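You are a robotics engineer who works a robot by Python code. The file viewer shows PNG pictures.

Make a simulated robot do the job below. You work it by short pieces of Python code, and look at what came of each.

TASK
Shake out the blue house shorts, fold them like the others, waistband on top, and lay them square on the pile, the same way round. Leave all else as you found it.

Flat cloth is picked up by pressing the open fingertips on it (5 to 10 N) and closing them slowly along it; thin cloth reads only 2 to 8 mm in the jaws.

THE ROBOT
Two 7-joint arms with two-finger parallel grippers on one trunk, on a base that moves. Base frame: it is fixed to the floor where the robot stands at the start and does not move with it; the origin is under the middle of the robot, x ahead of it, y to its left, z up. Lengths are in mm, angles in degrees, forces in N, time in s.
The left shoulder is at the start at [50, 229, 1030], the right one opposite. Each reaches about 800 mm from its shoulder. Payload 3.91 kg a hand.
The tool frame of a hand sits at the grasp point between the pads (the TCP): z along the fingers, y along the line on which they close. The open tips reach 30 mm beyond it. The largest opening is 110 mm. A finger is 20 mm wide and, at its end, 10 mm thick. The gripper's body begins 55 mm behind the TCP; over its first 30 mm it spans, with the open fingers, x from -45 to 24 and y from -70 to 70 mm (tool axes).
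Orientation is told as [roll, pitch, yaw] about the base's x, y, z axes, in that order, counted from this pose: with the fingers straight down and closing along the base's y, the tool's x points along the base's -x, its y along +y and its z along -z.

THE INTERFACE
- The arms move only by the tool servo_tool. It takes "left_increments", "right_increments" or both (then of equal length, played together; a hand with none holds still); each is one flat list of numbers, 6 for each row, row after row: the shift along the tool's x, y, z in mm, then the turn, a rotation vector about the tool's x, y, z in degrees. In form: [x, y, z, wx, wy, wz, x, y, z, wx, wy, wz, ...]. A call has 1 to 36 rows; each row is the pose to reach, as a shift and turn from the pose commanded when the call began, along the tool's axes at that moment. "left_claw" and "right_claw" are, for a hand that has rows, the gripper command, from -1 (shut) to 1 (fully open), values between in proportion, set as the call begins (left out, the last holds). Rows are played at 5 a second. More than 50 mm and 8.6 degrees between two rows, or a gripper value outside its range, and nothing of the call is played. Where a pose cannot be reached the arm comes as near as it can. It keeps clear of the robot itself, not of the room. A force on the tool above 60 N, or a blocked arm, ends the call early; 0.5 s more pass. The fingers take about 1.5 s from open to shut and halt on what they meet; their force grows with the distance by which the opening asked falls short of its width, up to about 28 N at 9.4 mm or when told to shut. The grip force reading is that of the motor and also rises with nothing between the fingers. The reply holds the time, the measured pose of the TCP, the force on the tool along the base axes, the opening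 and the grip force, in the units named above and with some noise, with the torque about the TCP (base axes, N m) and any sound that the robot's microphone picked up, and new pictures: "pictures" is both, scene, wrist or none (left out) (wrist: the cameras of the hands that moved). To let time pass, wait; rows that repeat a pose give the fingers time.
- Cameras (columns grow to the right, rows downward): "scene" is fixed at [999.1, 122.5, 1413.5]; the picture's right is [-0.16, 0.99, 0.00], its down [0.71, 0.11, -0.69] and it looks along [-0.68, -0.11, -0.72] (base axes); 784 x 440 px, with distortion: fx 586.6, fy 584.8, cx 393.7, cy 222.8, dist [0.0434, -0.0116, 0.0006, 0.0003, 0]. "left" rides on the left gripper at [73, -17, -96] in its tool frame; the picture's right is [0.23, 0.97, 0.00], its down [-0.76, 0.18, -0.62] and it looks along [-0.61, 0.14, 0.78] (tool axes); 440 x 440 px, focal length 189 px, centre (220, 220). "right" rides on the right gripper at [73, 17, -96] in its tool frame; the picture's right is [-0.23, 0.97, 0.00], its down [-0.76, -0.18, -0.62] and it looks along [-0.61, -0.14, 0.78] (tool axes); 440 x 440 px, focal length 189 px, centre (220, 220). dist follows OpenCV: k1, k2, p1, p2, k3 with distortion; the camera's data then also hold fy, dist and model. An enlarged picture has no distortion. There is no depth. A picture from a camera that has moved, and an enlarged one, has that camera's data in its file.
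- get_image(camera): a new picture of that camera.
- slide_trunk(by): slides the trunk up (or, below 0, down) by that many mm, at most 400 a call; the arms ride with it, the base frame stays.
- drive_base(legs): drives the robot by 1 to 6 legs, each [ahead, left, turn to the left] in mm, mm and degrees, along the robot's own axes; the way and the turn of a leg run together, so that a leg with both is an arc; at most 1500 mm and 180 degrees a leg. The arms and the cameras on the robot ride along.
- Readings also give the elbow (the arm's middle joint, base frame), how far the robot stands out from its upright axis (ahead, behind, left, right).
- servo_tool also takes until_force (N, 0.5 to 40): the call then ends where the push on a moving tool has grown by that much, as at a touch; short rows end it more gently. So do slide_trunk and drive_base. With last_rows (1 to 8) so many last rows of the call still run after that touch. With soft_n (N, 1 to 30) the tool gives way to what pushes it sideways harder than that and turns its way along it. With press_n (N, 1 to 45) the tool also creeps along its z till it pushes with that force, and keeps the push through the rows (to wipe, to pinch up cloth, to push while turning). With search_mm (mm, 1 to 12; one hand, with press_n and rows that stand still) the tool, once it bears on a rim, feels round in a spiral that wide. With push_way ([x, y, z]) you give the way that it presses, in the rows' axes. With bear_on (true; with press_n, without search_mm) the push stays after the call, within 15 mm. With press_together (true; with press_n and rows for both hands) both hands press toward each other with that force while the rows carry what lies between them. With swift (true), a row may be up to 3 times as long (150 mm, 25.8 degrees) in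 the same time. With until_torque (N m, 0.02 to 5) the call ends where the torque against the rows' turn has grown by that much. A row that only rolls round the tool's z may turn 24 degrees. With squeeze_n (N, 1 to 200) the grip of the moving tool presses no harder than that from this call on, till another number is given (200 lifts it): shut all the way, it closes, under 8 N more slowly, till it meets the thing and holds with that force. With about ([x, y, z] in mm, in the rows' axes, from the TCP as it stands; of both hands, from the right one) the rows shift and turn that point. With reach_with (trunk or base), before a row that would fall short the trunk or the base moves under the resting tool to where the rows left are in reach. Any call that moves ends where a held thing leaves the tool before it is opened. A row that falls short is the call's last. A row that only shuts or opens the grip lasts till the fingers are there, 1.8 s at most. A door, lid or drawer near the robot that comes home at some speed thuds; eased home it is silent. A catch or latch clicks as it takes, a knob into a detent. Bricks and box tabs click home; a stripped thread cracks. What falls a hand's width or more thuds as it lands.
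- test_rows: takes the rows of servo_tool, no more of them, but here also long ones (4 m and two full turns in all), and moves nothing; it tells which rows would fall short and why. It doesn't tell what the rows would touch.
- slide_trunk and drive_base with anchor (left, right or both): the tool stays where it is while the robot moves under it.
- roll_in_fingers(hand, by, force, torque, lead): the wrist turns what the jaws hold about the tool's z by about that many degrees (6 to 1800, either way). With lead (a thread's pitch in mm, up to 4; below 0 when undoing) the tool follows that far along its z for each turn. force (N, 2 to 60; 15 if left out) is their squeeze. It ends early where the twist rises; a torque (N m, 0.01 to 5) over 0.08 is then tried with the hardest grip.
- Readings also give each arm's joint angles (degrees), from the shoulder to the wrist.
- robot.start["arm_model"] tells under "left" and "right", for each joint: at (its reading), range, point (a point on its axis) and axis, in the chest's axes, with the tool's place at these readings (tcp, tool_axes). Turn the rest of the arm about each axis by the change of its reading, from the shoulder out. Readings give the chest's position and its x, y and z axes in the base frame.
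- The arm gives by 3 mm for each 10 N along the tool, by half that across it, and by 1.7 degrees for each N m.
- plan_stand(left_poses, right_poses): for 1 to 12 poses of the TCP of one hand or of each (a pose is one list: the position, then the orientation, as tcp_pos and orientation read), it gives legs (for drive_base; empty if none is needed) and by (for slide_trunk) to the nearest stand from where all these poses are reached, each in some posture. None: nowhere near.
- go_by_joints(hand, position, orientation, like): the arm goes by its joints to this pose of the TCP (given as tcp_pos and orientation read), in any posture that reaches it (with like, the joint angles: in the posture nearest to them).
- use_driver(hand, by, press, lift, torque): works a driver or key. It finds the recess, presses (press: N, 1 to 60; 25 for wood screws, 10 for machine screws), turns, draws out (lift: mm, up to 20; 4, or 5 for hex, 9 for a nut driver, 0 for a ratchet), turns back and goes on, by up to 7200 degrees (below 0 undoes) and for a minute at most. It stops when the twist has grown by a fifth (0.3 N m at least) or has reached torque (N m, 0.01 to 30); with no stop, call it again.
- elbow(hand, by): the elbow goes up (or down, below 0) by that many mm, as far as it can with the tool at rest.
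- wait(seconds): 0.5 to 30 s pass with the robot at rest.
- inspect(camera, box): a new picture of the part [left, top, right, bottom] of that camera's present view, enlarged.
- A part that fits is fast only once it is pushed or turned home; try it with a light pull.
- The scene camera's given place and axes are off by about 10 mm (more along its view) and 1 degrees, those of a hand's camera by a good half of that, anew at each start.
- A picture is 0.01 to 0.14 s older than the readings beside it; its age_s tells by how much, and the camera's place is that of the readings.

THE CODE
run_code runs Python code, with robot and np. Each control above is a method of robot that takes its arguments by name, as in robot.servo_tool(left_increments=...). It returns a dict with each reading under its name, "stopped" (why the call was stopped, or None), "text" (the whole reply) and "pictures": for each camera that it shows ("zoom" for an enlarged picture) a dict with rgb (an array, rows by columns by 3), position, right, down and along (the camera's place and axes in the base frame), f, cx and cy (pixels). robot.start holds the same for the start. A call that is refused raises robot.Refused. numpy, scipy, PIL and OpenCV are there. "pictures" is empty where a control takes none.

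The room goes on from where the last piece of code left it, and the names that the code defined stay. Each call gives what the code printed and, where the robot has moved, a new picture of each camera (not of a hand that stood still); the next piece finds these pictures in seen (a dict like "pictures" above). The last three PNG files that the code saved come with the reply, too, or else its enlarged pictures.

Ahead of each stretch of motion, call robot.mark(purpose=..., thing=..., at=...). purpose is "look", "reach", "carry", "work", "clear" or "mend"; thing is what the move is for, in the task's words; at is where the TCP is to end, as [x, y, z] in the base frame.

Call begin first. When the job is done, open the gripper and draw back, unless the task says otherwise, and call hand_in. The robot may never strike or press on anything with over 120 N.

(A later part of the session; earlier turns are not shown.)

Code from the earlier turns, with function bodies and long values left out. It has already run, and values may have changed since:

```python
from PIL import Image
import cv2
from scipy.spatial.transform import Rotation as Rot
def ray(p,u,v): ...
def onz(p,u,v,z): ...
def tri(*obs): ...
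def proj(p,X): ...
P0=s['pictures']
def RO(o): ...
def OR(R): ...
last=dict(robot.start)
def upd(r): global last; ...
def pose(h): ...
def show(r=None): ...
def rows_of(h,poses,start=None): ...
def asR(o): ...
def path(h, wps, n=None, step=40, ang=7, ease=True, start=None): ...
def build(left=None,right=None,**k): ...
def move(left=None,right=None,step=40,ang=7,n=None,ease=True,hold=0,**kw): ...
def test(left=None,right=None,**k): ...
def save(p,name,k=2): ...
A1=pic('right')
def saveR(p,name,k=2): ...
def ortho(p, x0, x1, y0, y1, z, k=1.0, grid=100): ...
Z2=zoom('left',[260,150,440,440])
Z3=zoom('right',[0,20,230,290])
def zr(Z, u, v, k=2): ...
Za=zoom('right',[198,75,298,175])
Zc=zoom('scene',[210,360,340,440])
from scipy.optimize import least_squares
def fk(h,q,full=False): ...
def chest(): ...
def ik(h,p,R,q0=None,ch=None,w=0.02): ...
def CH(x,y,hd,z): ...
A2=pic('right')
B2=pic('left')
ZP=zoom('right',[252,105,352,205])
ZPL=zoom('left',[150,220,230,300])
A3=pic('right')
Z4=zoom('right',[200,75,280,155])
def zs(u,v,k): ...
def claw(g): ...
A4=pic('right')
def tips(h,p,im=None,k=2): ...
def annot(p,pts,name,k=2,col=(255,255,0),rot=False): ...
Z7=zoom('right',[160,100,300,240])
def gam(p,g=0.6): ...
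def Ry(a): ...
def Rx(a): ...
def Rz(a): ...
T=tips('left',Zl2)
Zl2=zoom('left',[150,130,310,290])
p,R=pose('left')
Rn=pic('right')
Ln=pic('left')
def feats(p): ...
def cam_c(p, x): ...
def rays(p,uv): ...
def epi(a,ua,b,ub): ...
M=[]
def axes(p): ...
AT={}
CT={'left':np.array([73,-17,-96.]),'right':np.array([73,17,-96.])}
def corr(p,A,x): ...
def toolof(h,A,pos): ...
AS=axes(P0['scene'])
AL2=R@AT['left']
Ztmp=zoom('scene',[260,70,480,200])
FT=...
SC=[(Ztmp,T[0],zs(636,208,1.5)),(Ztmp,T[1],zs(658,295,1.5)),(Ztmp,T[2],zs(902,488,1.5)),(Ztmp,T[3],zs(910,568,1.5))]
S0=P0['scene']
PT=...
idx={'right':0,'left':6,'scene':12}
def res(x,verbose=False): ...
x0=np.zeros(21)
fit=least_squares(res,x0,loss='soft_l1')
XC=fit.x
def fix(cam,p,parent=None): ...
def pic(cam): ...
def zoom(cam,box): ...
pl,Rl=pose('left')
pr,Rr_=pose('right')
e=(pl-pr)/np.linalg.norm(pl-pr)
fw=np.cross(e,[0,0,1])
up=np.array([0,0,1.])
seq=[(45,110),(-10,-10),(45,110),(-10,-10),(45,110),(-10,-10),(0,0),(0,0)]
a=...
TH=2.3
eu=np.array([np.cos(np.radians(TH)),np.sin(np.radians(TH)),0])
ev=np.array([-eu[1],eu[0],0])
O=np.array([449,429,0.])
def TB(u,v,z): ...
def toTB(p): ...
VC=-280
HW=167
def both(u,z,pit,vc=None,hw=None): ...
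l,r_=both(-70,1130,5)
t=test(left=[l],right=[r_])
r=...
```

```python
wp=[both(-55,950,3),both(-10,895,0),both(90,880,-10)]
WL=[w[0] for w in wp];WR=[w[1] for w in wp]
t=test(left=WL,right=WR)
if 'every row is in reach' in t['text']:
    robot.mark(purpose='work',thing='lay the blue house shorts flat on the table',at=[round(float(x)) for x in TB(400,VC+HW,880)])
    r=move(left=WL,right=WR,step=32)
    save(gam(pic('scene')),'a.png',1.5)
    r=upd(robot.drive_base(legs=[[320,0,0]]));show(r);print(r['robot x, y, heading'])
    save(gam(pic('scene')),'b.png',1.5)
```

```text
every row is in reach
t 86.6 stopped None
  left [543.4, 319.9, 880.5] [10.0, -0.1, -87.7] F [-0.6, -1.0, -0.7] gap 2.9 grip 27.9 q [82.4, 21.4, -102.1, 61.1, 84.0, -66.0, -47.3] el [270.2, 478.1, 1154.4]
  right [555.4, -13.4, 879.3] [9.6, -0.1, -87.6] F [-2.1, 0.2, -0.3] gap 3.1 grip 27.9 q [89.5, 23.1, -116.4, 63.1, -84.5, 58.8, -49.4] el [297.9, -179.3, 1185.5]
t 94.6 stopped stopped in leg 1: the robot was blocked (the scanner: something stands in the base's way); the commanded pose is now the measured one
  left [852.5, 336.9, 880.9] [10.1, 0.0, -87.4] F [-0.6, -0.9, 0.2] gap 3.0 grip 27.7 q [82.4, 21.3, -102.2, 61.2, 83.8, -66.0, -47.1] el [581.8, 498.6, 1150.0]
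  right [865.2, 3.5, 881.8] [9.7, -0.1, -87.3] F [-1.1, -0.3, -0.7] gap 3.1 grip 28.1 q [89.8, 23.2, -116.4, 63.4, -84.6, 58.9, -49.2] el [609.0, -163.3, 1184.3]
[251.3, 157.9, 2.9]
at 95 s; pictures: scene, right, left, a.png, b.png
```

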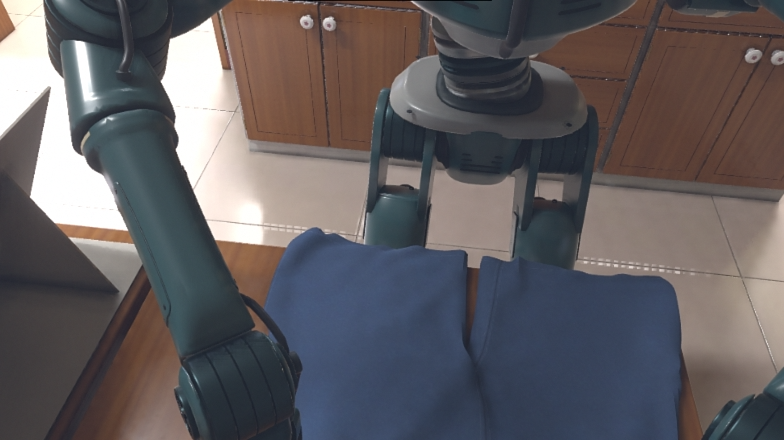

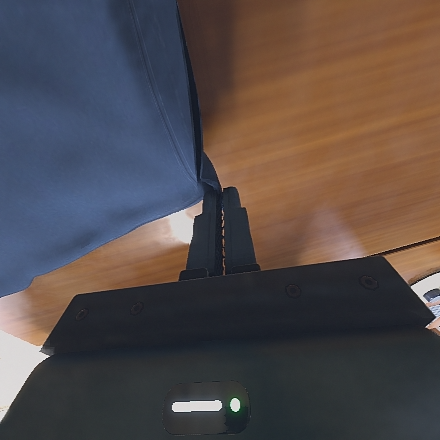

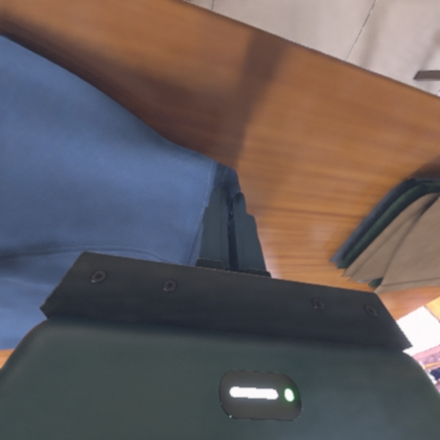

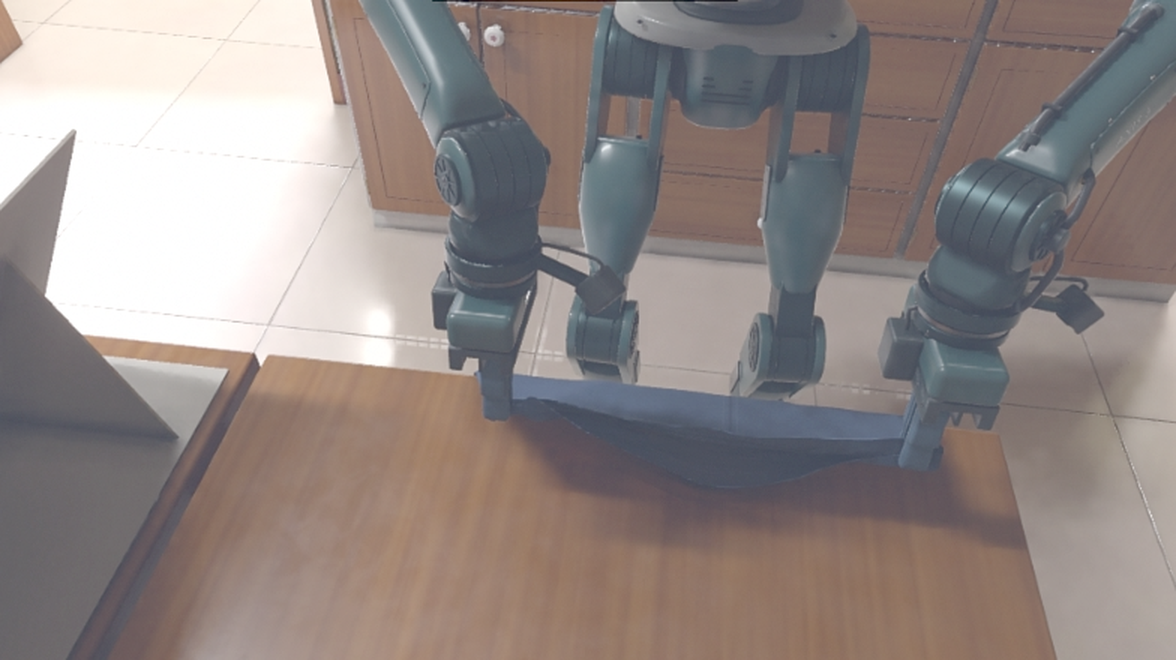

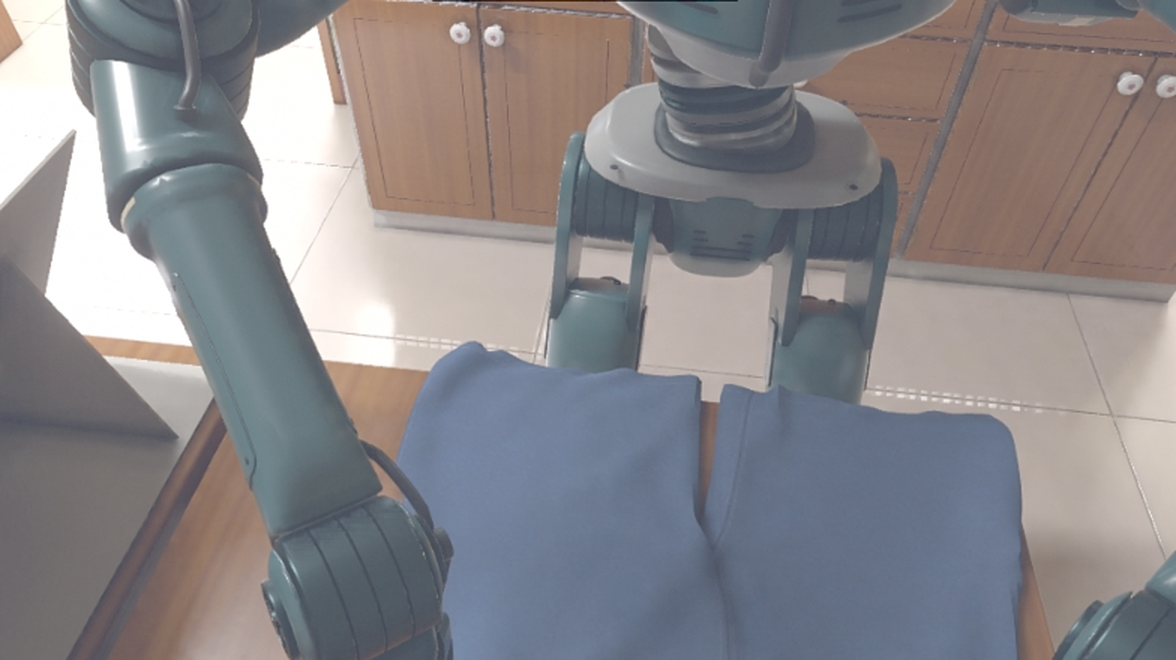

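```python
def orthoT(p,u0,u1,v0,v1,z,k=1.0,grid=50,g=0.6):
    us=np.arange(u1,u0,-1/k);vs=np.arange(v1,v0,-1/k);U,V=np.meshgrid(us,vs,indexing='ij')
    pts=O+np.outer(U.ravel(),eu)+np.outer(V.ravel(),ev)+[0,0,z]
    uv=proj(p,pts).reshape(*U.shape,2).astype(np.float32)
    uv[((pts-p['position'])@p['along']).reshape(U.shape)<=0]=-10
    im=cv2.remap(gam(p,g)['rgb'],uv[...,0],uv[...,1],cv2.INTER_CUBIC)
    for x in range(int(np.ceil(u0/grid))*grid,int(u1),grid):
        j=int((u1-x)*k);im[j:j+1,::6]=(255,255,0);cv2.putText(im,str(x),(2,j-2),0,0.4,(255,255,0),1)
    for y in range(int(np.ceil(v0/grid))*grid,int(v1),grid):
        j=int((v1-y)*k);im[::6,j:j+1]=(255,255,0);cv2.putText(im,str(y),(j+2,12),0,0.4,(255,255,0),1)
    return Image.fromarray(im)
S=zoom('scene',[230,190,730,440]);orthoT(S,-100,350,-650,50,790,1.5).save('a.png');save(gam(S),'b.png',1.8)
print(toTB(pose('left')[0]),toTB(pose('right')[0]))
for u,pit in((470,-20),(470,-25),(480,-28)):
    l,r_=both(u,825,pit,vc=-275);print(u,pit,ik('left',*l)[:2],ik('right',*r_)[:2]);test(left=[l],right=[r_])
```

```text
[ 399.5 -108.2  880.9] [ 398.8 -441.9  881.8]
470 -20 (array([  73.8,    6.5, -100.8,   28.7,   83.5,  -51.7,  -62.5]), np.float64(0.02313800196895374)) (array([  77.8,   10.4, -114.1,   33.4,  -84.4,   47.5,  -61.8]), np.float64(0.017207304477323486))
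every row is in reach
470 -25 (array([  74.6,   11.1, -103.8,   38.8,   77.3,  -46.7,  -52.6]), np.float64(0.008956297848354559)) (array([  79.5,   13.8, -117.6,   42.2,  -90.9,   41.2,  -51.9]), np.float64(0.006750815280683593))
every row is in reach
480 -28 (array([  74.2,   10.2, -104.3,   37. ,   75.8,  -43.6,  -51.8]), np.float64(0.009821989634095798)) (array([  79. ,   13. , -118.2,   40.6,  -92.6,   38.3,  -50.6]), np.float64(0.007057965365468131))
every row is in reach
at 95 s; pictures: scene, a.png, b.png
```

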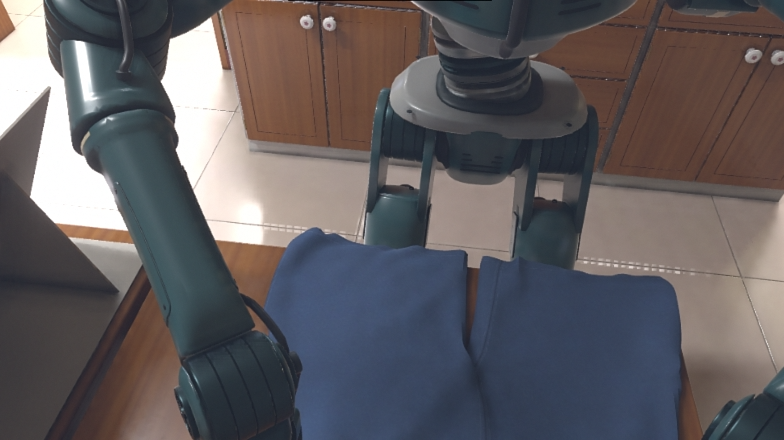

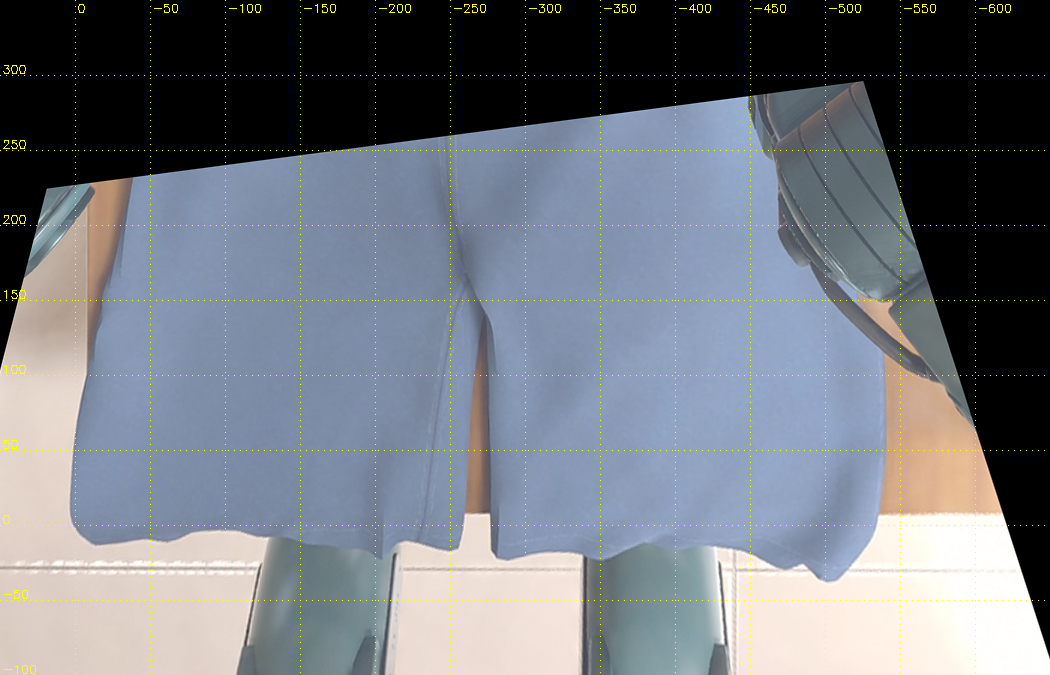

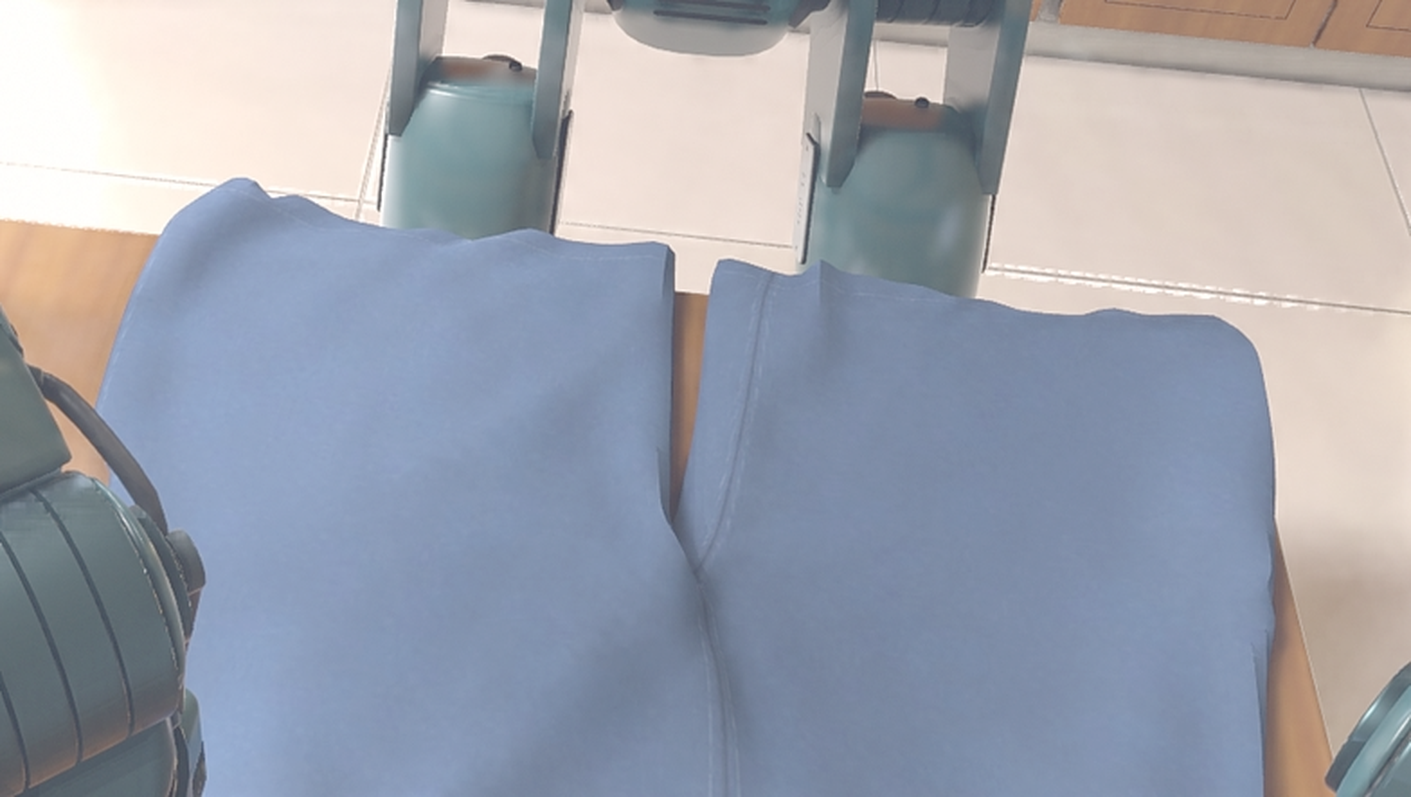

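```python
wp=[both(445,862,-17,vc=-276),both(474,835,-22,vc=-276),both(477,823,-22,vc=-276)]
robot.mark(purpose='work',thing='lay the blue house shorts flat on the table',at=[round(float(x)) for x in wp[-1][0][0]])
r=move(left=[w[0] for w in wp],right=[w[1] for w in wp],step=20)
S=zoom('scene',[230,190,730,440]);save(gam(S),'b.png',1.5)
save(gam(pic('right')),'a.png');save(gam(pic('left')),'c.png')
```

```text
t 96.3 stopped None
  left [930.6, 337.5, 822.4] [22.1, 0.0, -87.8] F [-0.5, 0.1, -0.6] gap 3.1 grip 28.0 q [72.7, 5.8, -98.5, 27.4, 80.2, -49.9, -62.4] el [586.8, 413.2, 1100.7]
  right [942.4, 4.7, 823.7] [21.8, 0.0, -87.7] F [-0.6, 0.2, 3.1] gap 3.1 grip 28.1 q [77.0, 10.2, -113.0, 32.4, -86.3, 46.0, -61.7] el [611.9, -90.7, 1120.0]
at 96 s; pictures: scene, right, left, b.png, a.png, c.png
```

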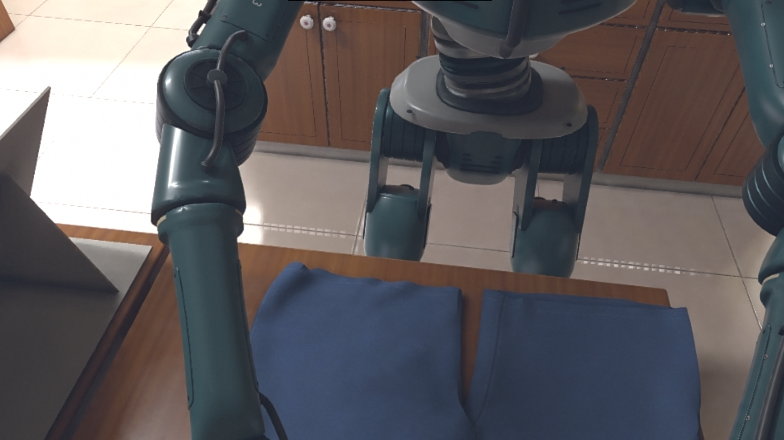

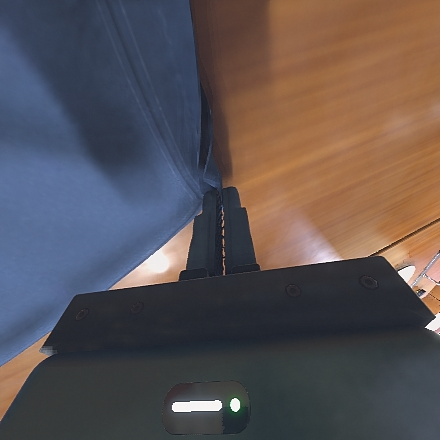

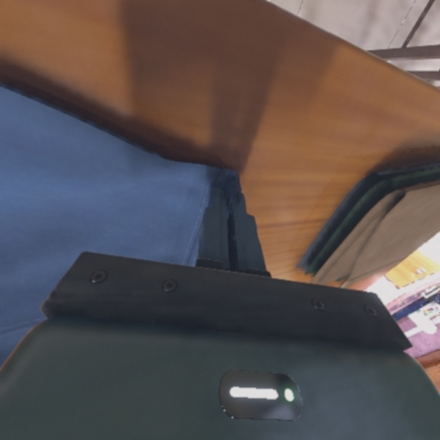

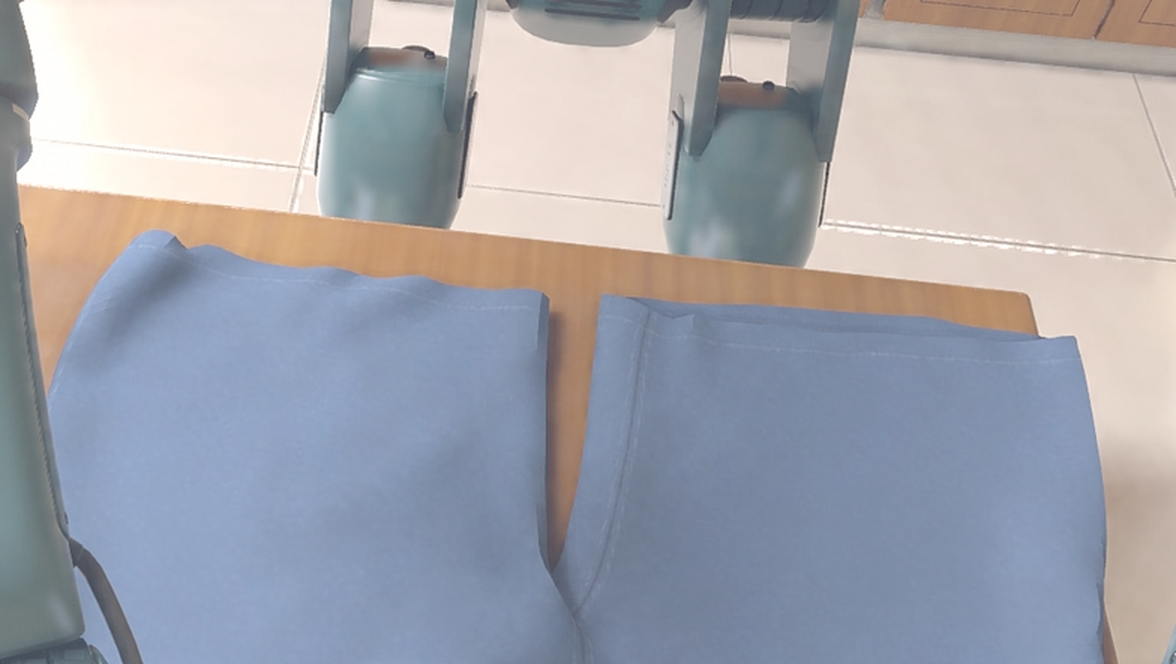

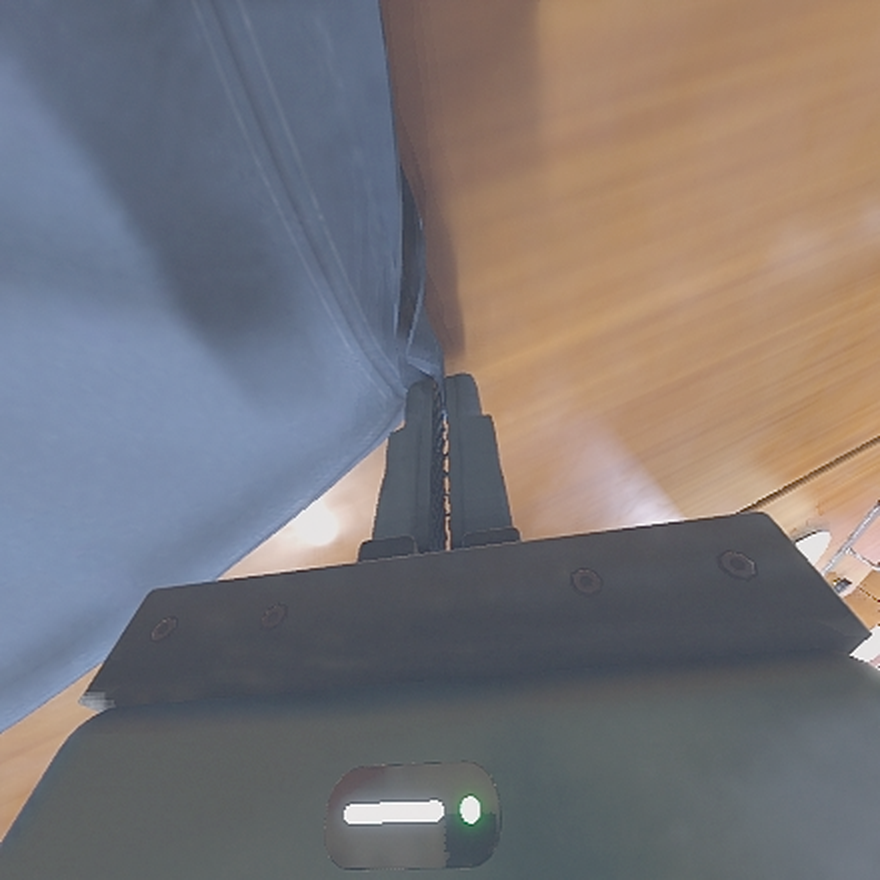

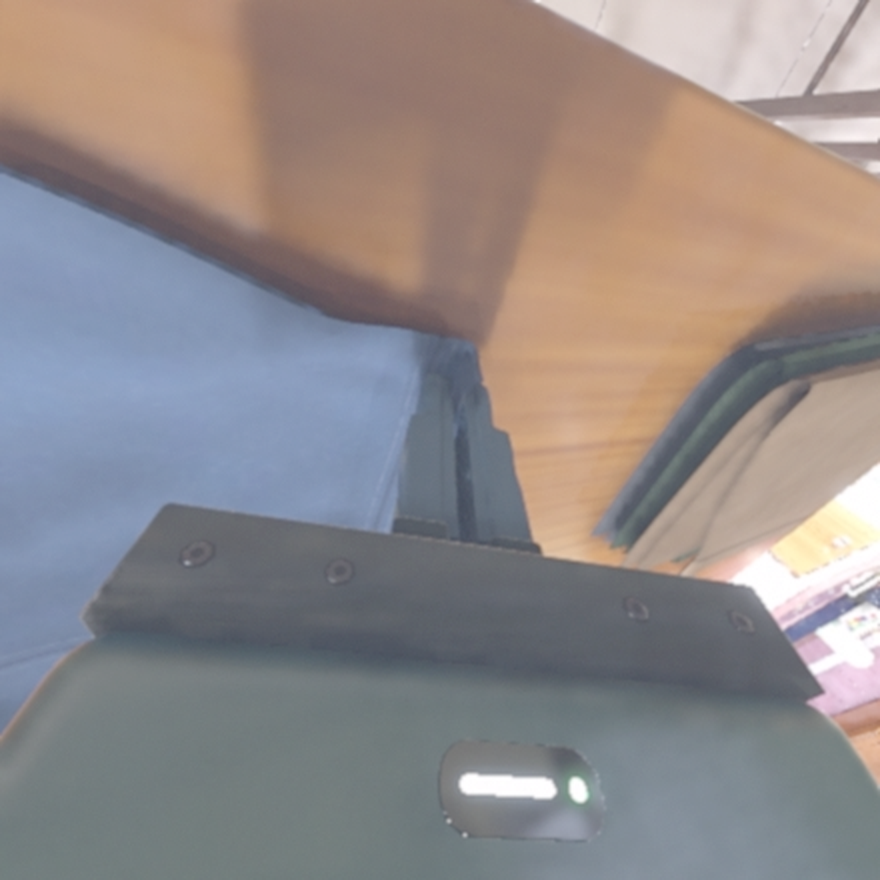

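```python
wp=[both(484,828,-22,vc=-276),both(492,832,-23,vc=-276),both(500,840,-25,vc=-276),both(503,870,-25,vc=-276,hw=172)]
l1,r1=both(330,1100,-5,vc=-276,hw=215)
pl=[w[0] for w in wp];pr=[w[1] for w in wp]
pl+=path('left',[l1],start=pl[-1],step=45,n=8);pr+=path('right',[r1],start=pr[-1],step=45,n=8)
a=dict(left_increments=rows_of('left',pl),right_increments=rows_of('right',pr))
t=robot.test_rows(**a);print(t['text'])
if 'every row is in reach' in t['text']:
    robot.mark(purpose='clear',thing='the blue house shorts',at=[round(float(x)) for x in l1[0]])
    r=upd(robot.servo_tool(**a,left_claw=claw(36),right_claw=claw(36)));show(r)
    R1=pic('right');L1=pic('left');S1=pic('scene')
    orthoT(L1,-50,650,-650,50,790,1.2).save('a.png');orthoT(R1,-50,650,-650,50,790,1.2).save('b.png');orthoT(S1,-50,400,-650,50,790,1.2).save('c.png')
```

```text
every row is in reach
t 99.1 stopped None
  left [781.7, 384.5, 1101.5] [5.2, -0.3, -87.9] F [0.5, -0.9, -0.6] gap 36.1 grip 0.0 q [104.9, 37.6, -95.0, 83.2, 97.7, -91.7, -45.1] el [535.2, 575.2, 1257.8]
  right [797.6, -47.1, 1098.5] [5.3, 0.1, -87.9] F [0.4, -0.4, -0.2] gap 36.3 grip 0.1 q [115.3, 39.9, -111.3, 85.0, -73.9, 83.4, -48.1] el [551.1, -244.3, 1293.1]
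at 99 s; pictures: scene, right, left, a.png, b.png, c.png
```

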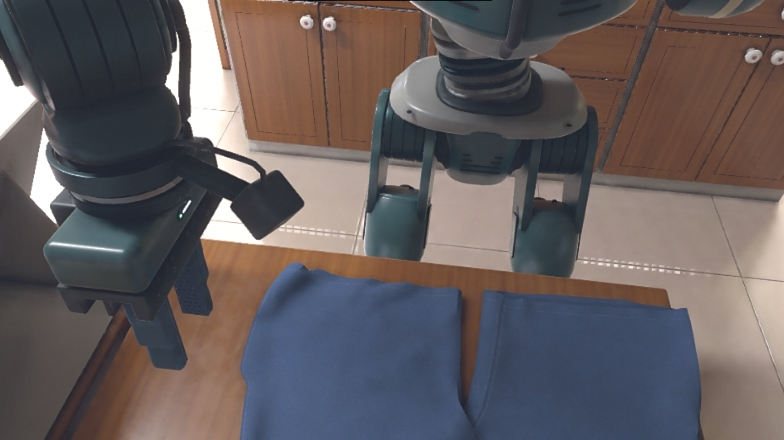

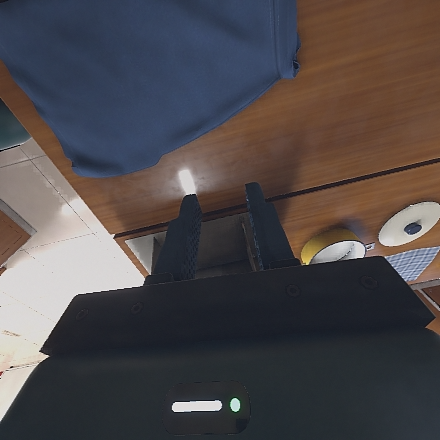

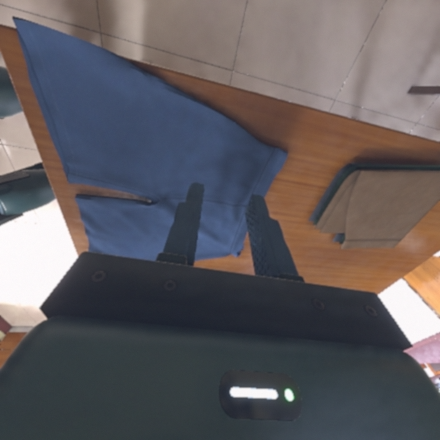

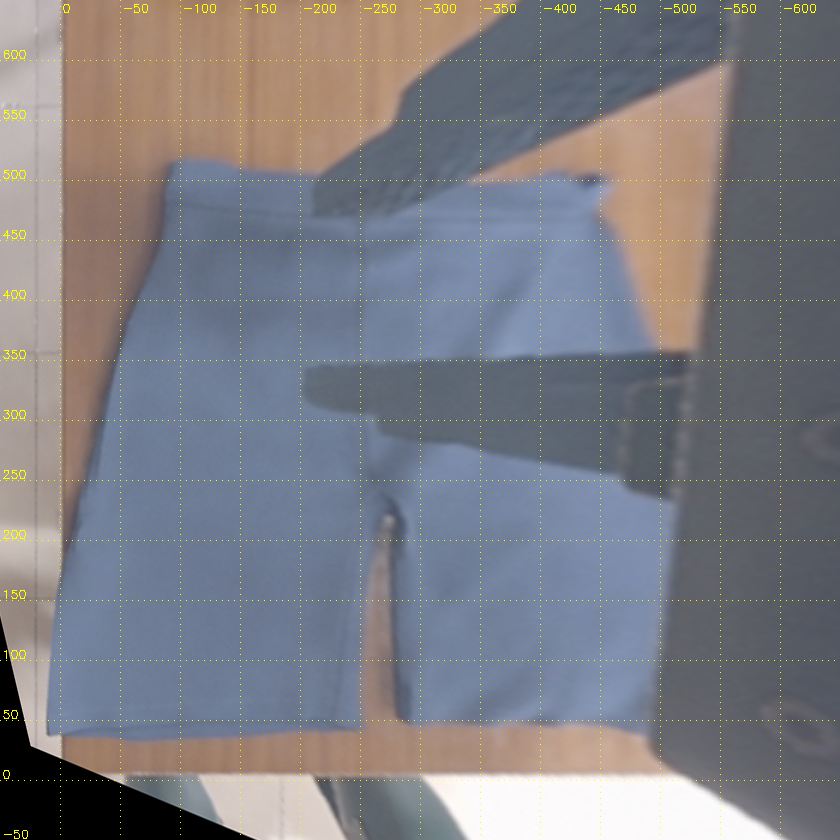

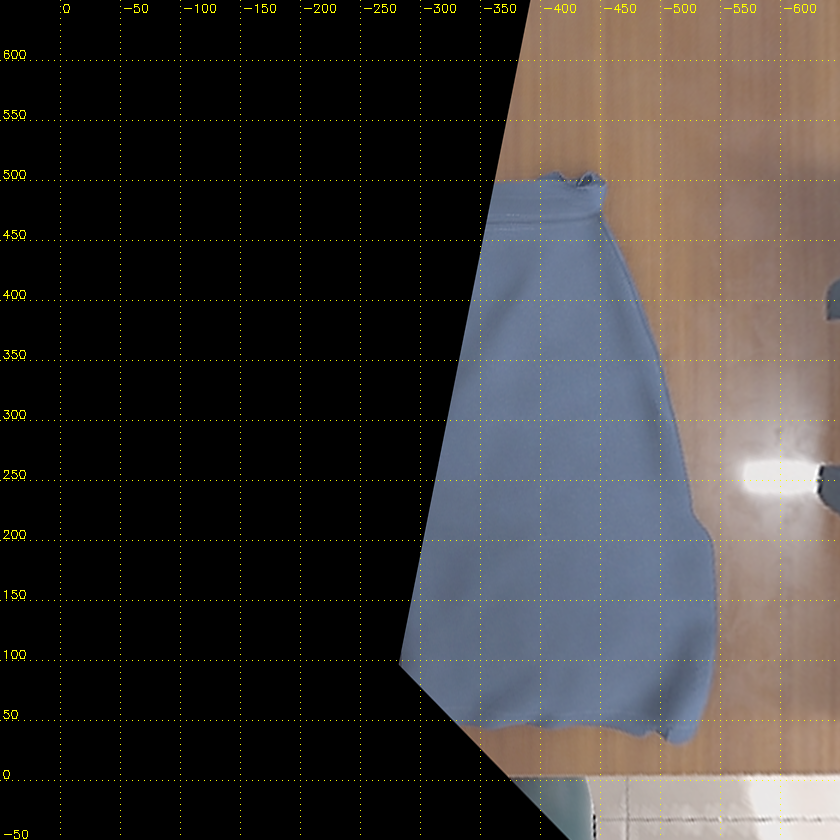

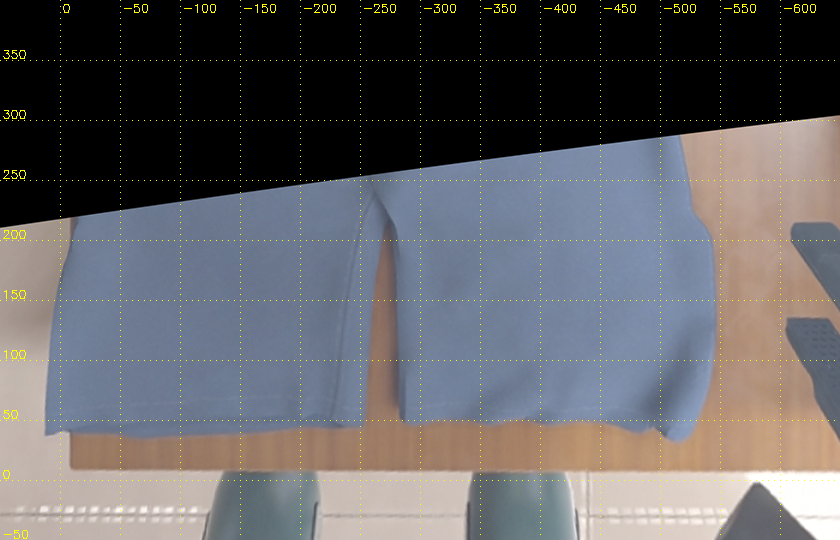

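```python
save(gam(zoom('right',[240,15,330,105])),'a.png');save(gam(zoom('right',[50,90,190,230])),'b.png')
ZPL2=zoom('left',[300,140,440,280]);orthoT(ZPL2,650,1100,-400,30,825,2,g=0.8).save('c.png')
```

```text
at 99 s; pictures: a.png, b.png, c.png
```

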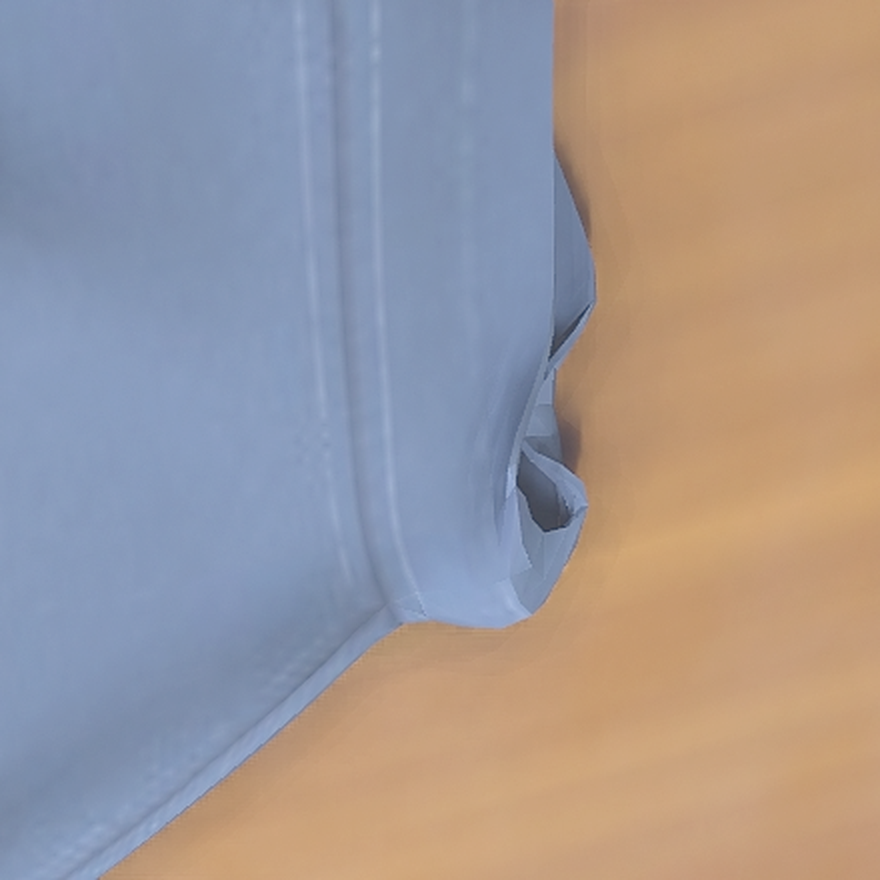

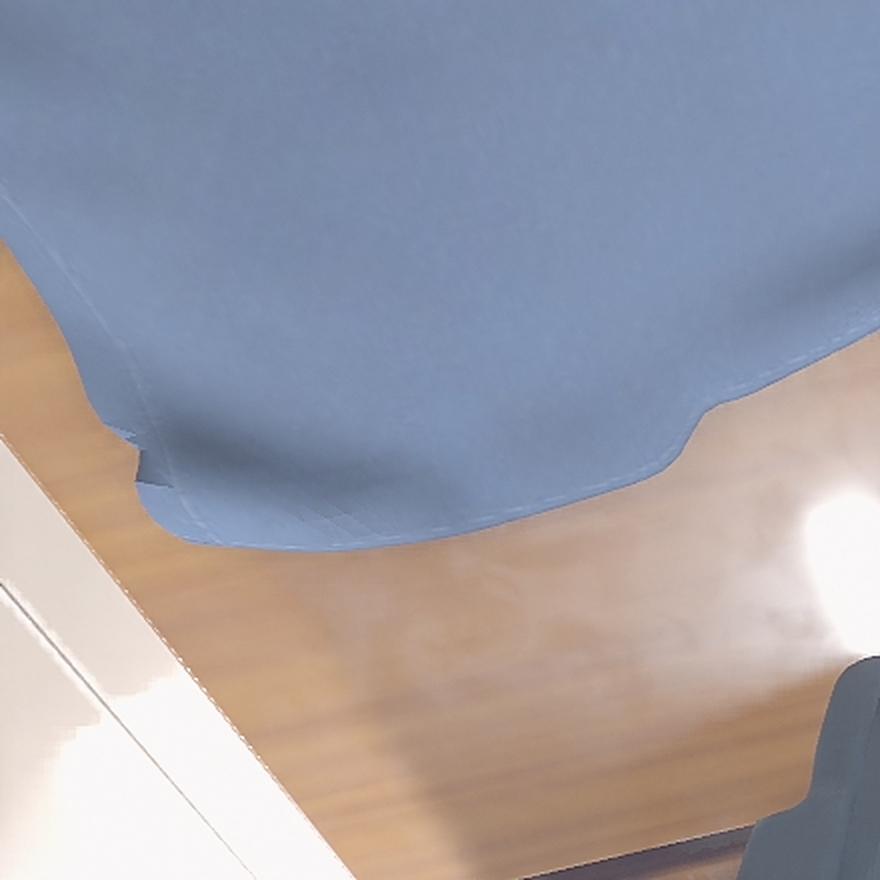

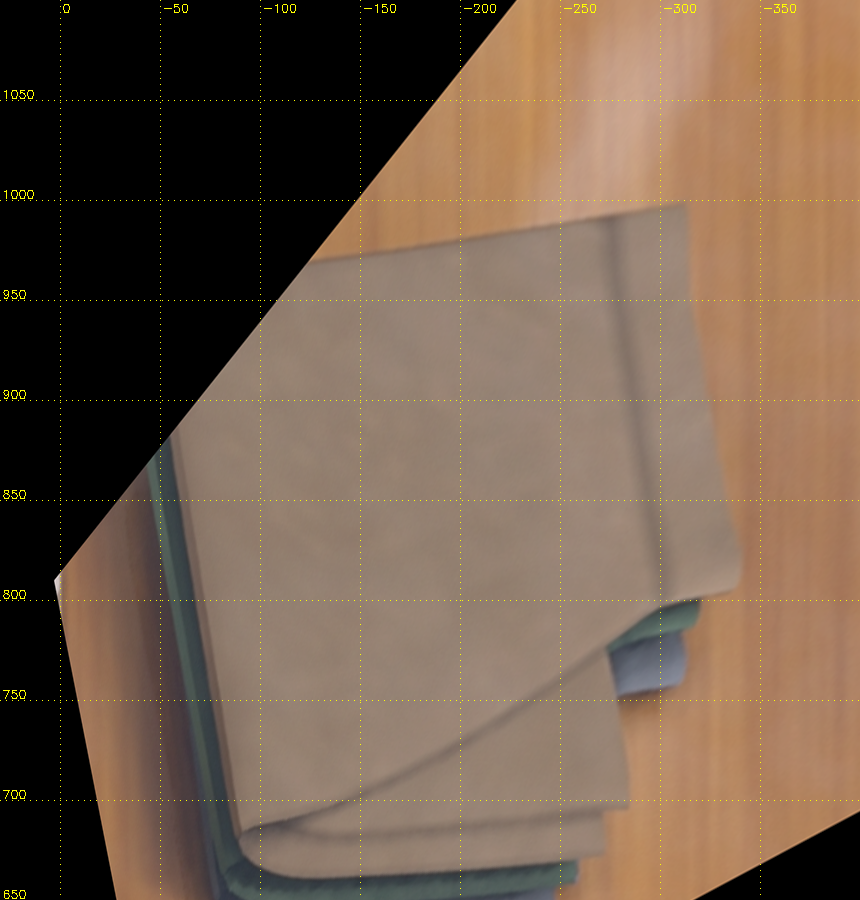

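```python
for nm,p_ in(('Rn',Rn),('Ln',Ln)):
    q=fix('right' if nm=='Rn' else 'left',p_);print(nm,proj(q,[999,122,1413]));annot(q,[[999,122,1413]],nm+'.png',col=(255,0,0))
print(toTB([*last['robot x, y, heading'][:2],0]),last['robot x, y, heading'],last['stands out'],last['trunk travel left (down, up)'])
```

```text
Rn [[ 544.2 -278.4]]
Ln [[328.7 228. ]]
[-208.4 -262.9    0. ] [251.3, 157.9, 2.9] [590.0, 295.0, 468.0, 485.0] [-415.0, 88.0]
at 99 s; pictures: Rn.png, Ln.png
```

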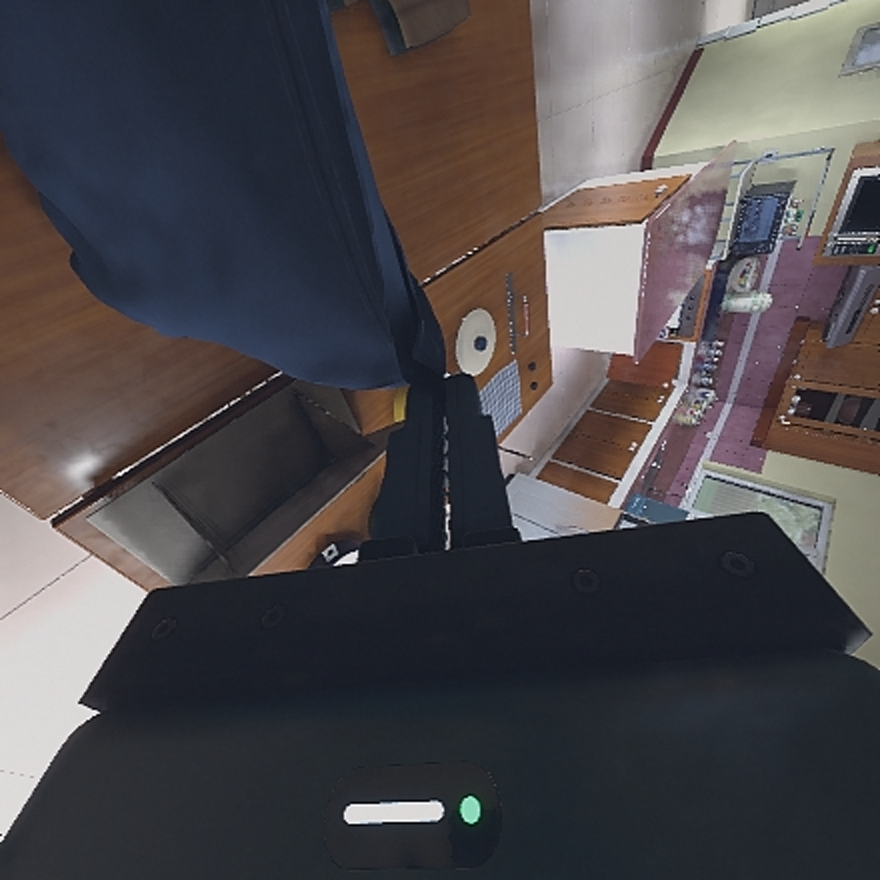

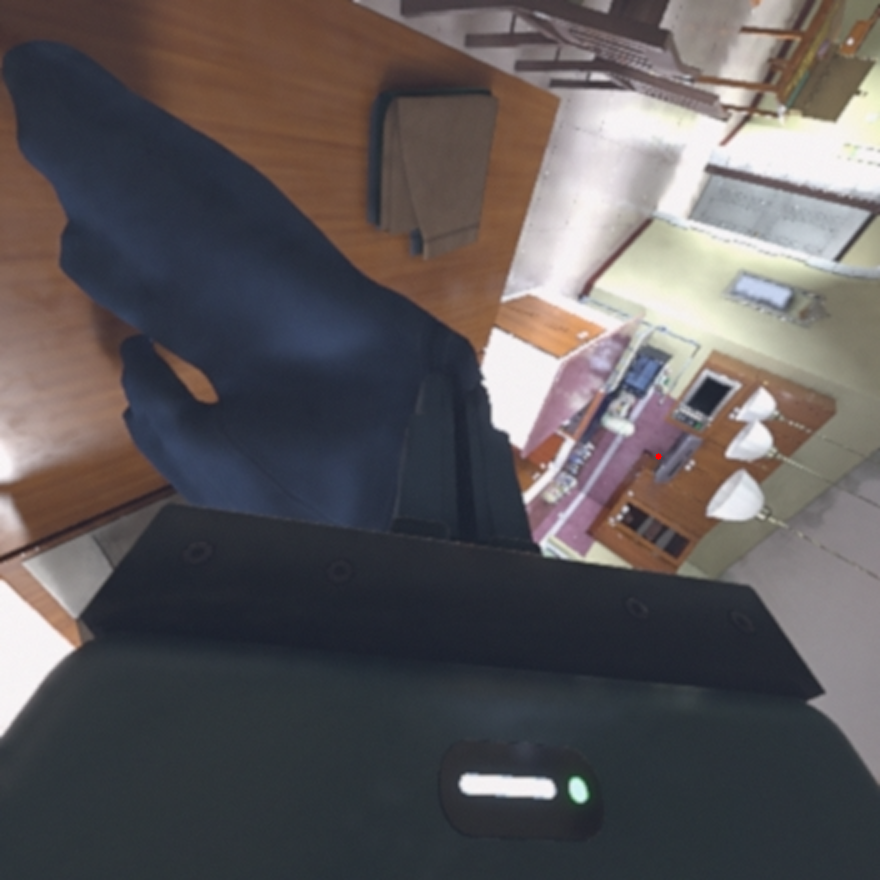

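```python
def legs_to(wps):
    x,y,hd=last['robot x, y, heading'];out=[]
    for (u,v,h2) in wps:
        P=TB(u,v,0)[:2];d=np.radians(h2+TH-hd);c,s_=np.cos(np.radians(hd)),np.sin(np.radians(hd))
        loc=np.array([[c,s_],[-s_,c]])@(P-[x,y])
        V=np.eye(2) if abs(d)<1e-6 else np.array([[np.sin(d),-(1-np.cos(d))],[1-np.cos(d),np.sin(d)]])/d
        a=np.linalg.solve(V,loc);out.append([round(float(a[0]),1),round(float(a[1]),1),round(float(np.degrees(d)),1)]);x,y,hd=P[0],P[1],h2+TH
    return out
lg=legs_to([(-310,-40,0),(40,320,-90),(268,245,-90)]);print(lg)
robot.mark(purpose='reach',thing='near side seam of the blue house shorts',at=[round(float(x)) for x in TB(487,-290,1100)])
r=upd(robot.drive_base(legs=lg));show(r);print(r['robot x, y, heading'],toTB([*last['robot x, y, heading'][:2],0]))
R1=pic('right');L1=pic('left')
orthoT(L1,-50,650,-650,50,790,1.2).save('a.png');orthoT(R1,-50,650,-650,50,790,1.2).save('b.png')
```

```text
[[-100.4, 223.5, -0.6], [-7.9, 557.6, -90.0], [75.0, 228.0, 0.0]]
t 101.9 stopped stopped in leg 1: the robot was blocked (the scanner: something stands in the base's way); the commanded pose is now the measured one
  left [774.4, 399.5, 1100.9] [5.1, -0.3, -87.9] F [0.3, -0.5, -0.2] gap 36.1 grip 0.0 q [104.8, 37.5, -95.0, 83.1, 97.8, -91.7, -45.1] el [523.9, 589.6, 1258.3]
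  right [788.1, -32.2, 1097.6] [5.2, 0.2, -87.8] F [0.1, 0.6, -0.3] gap 36.3 grip 0.1 q [115.3, 39.9, -111.3, 85.0, -73.9, 83.4, -48.1] el [540.0, -226.3, 1294.2]
[243.1, 171.3, 2.8] [-216.1 -249.2    0. ]
at 102 s; pictures: scene, right, left, a.png, b.png
```

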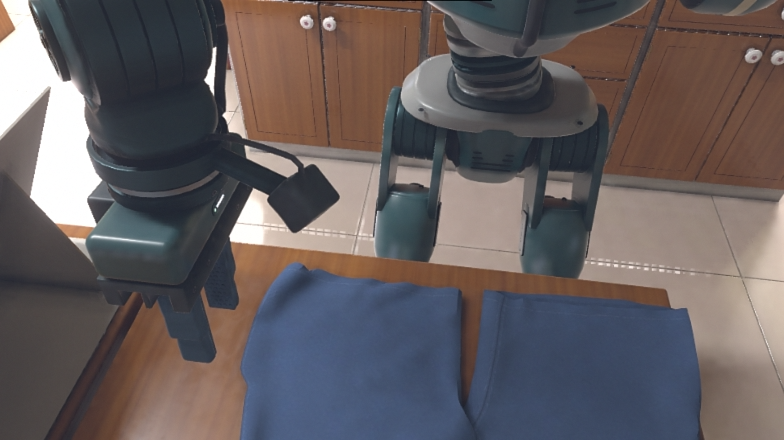

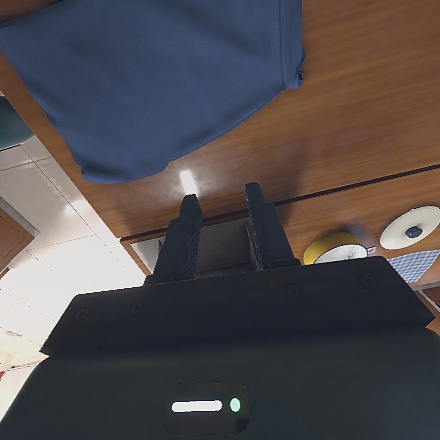

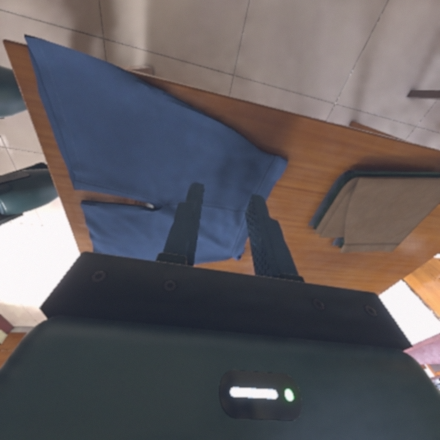

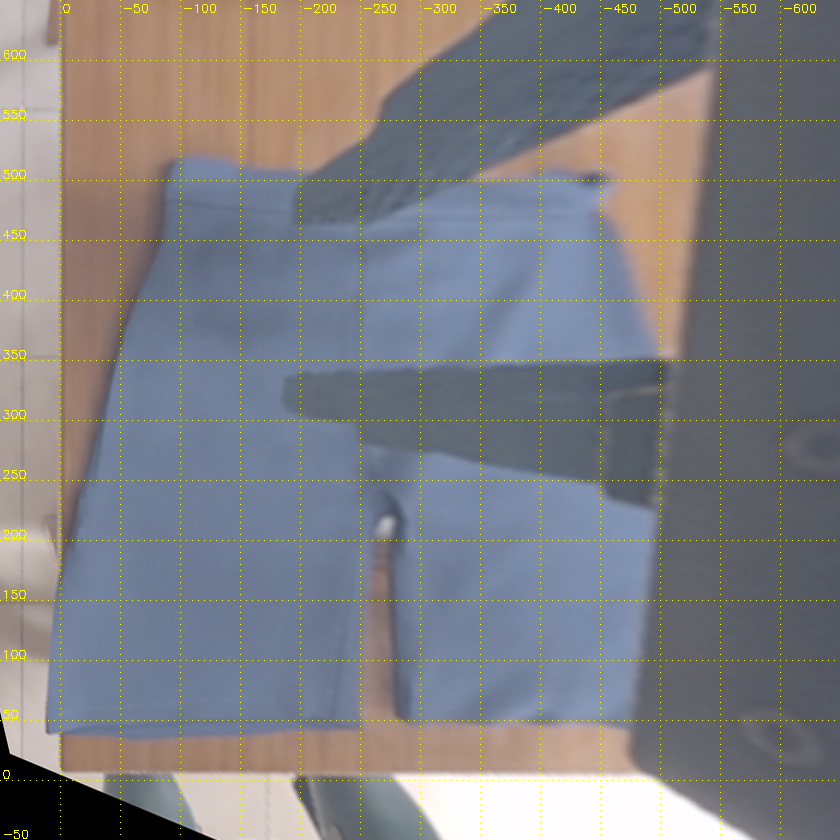

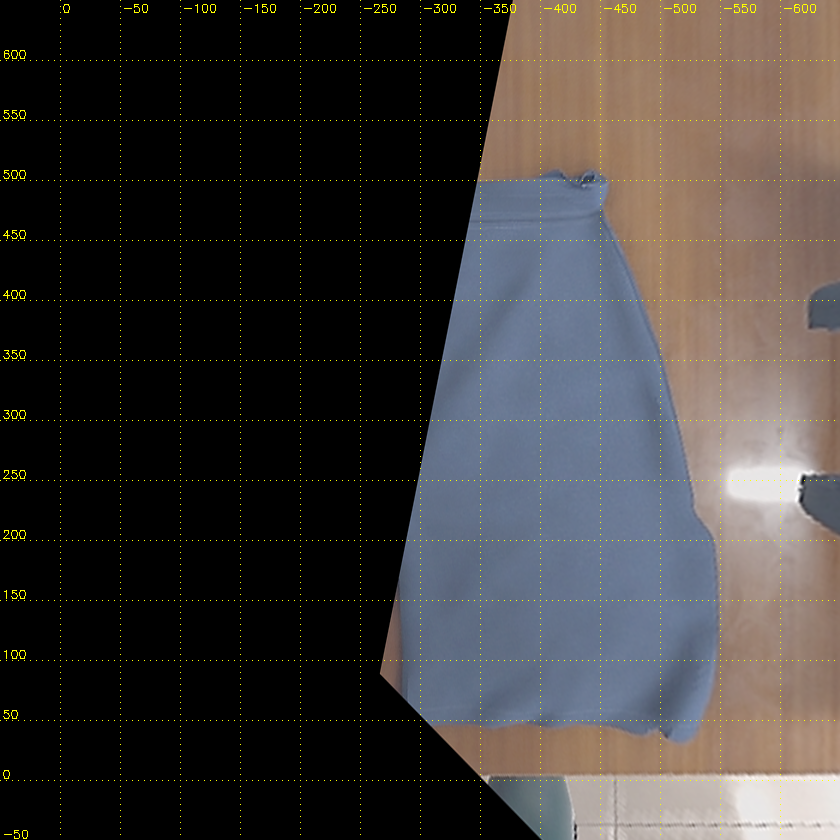

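```python
lg=legs_to([(-340,-240,0),(-380,-50,-3),(50,380,-90),(280,255,-90)]);print(lg)
r=upd(robot.drive_base(legs=lg));show(r);print(r['robot x, y, heading'],toTB([*last['robot x, y, heading'][:2],0]))
R1=pic('right');L1=pic('left')
orthoT(L1,-50,650,-650,50,790,1.2).save('a.png');orthoT(R1,-50,650,-650,50,790,1.2).save('b.png')
```

```text
[[-123.9, 9.8, -0.5], [-45.0, 188.9, -3.0], [-17.6, 670.5, -87.0], [125.0, 230.0, 0.0]]
t 113.6 stopped None
  left [956.3, 185.1, 1100.9] [5.0, -0.2, -176.7] F [0.0, -0.4, 0.4] gap 36.1 grip 0.1 q [104.8, 37.5, -95.0, 83.1, 97.8, -91.7, -45.1] el [1139.4, 438.4, 1255.3]
  right [523.5, 162.3, 1098.5] [5.2, 0.1, -176.9] F [-0.4, -0.7, -0.5] gap 36.3 grip 0.0 q [115.3, 39.9, -111.3, 85.0, -73.9, 83.4, -48.1] el [325.3, 404.4, 1292.6]
[720.9, 710.5, -86.4] [283.  270.4   0. ]
at 114 s; pictures: scene, right, left, a.png, b.png
```

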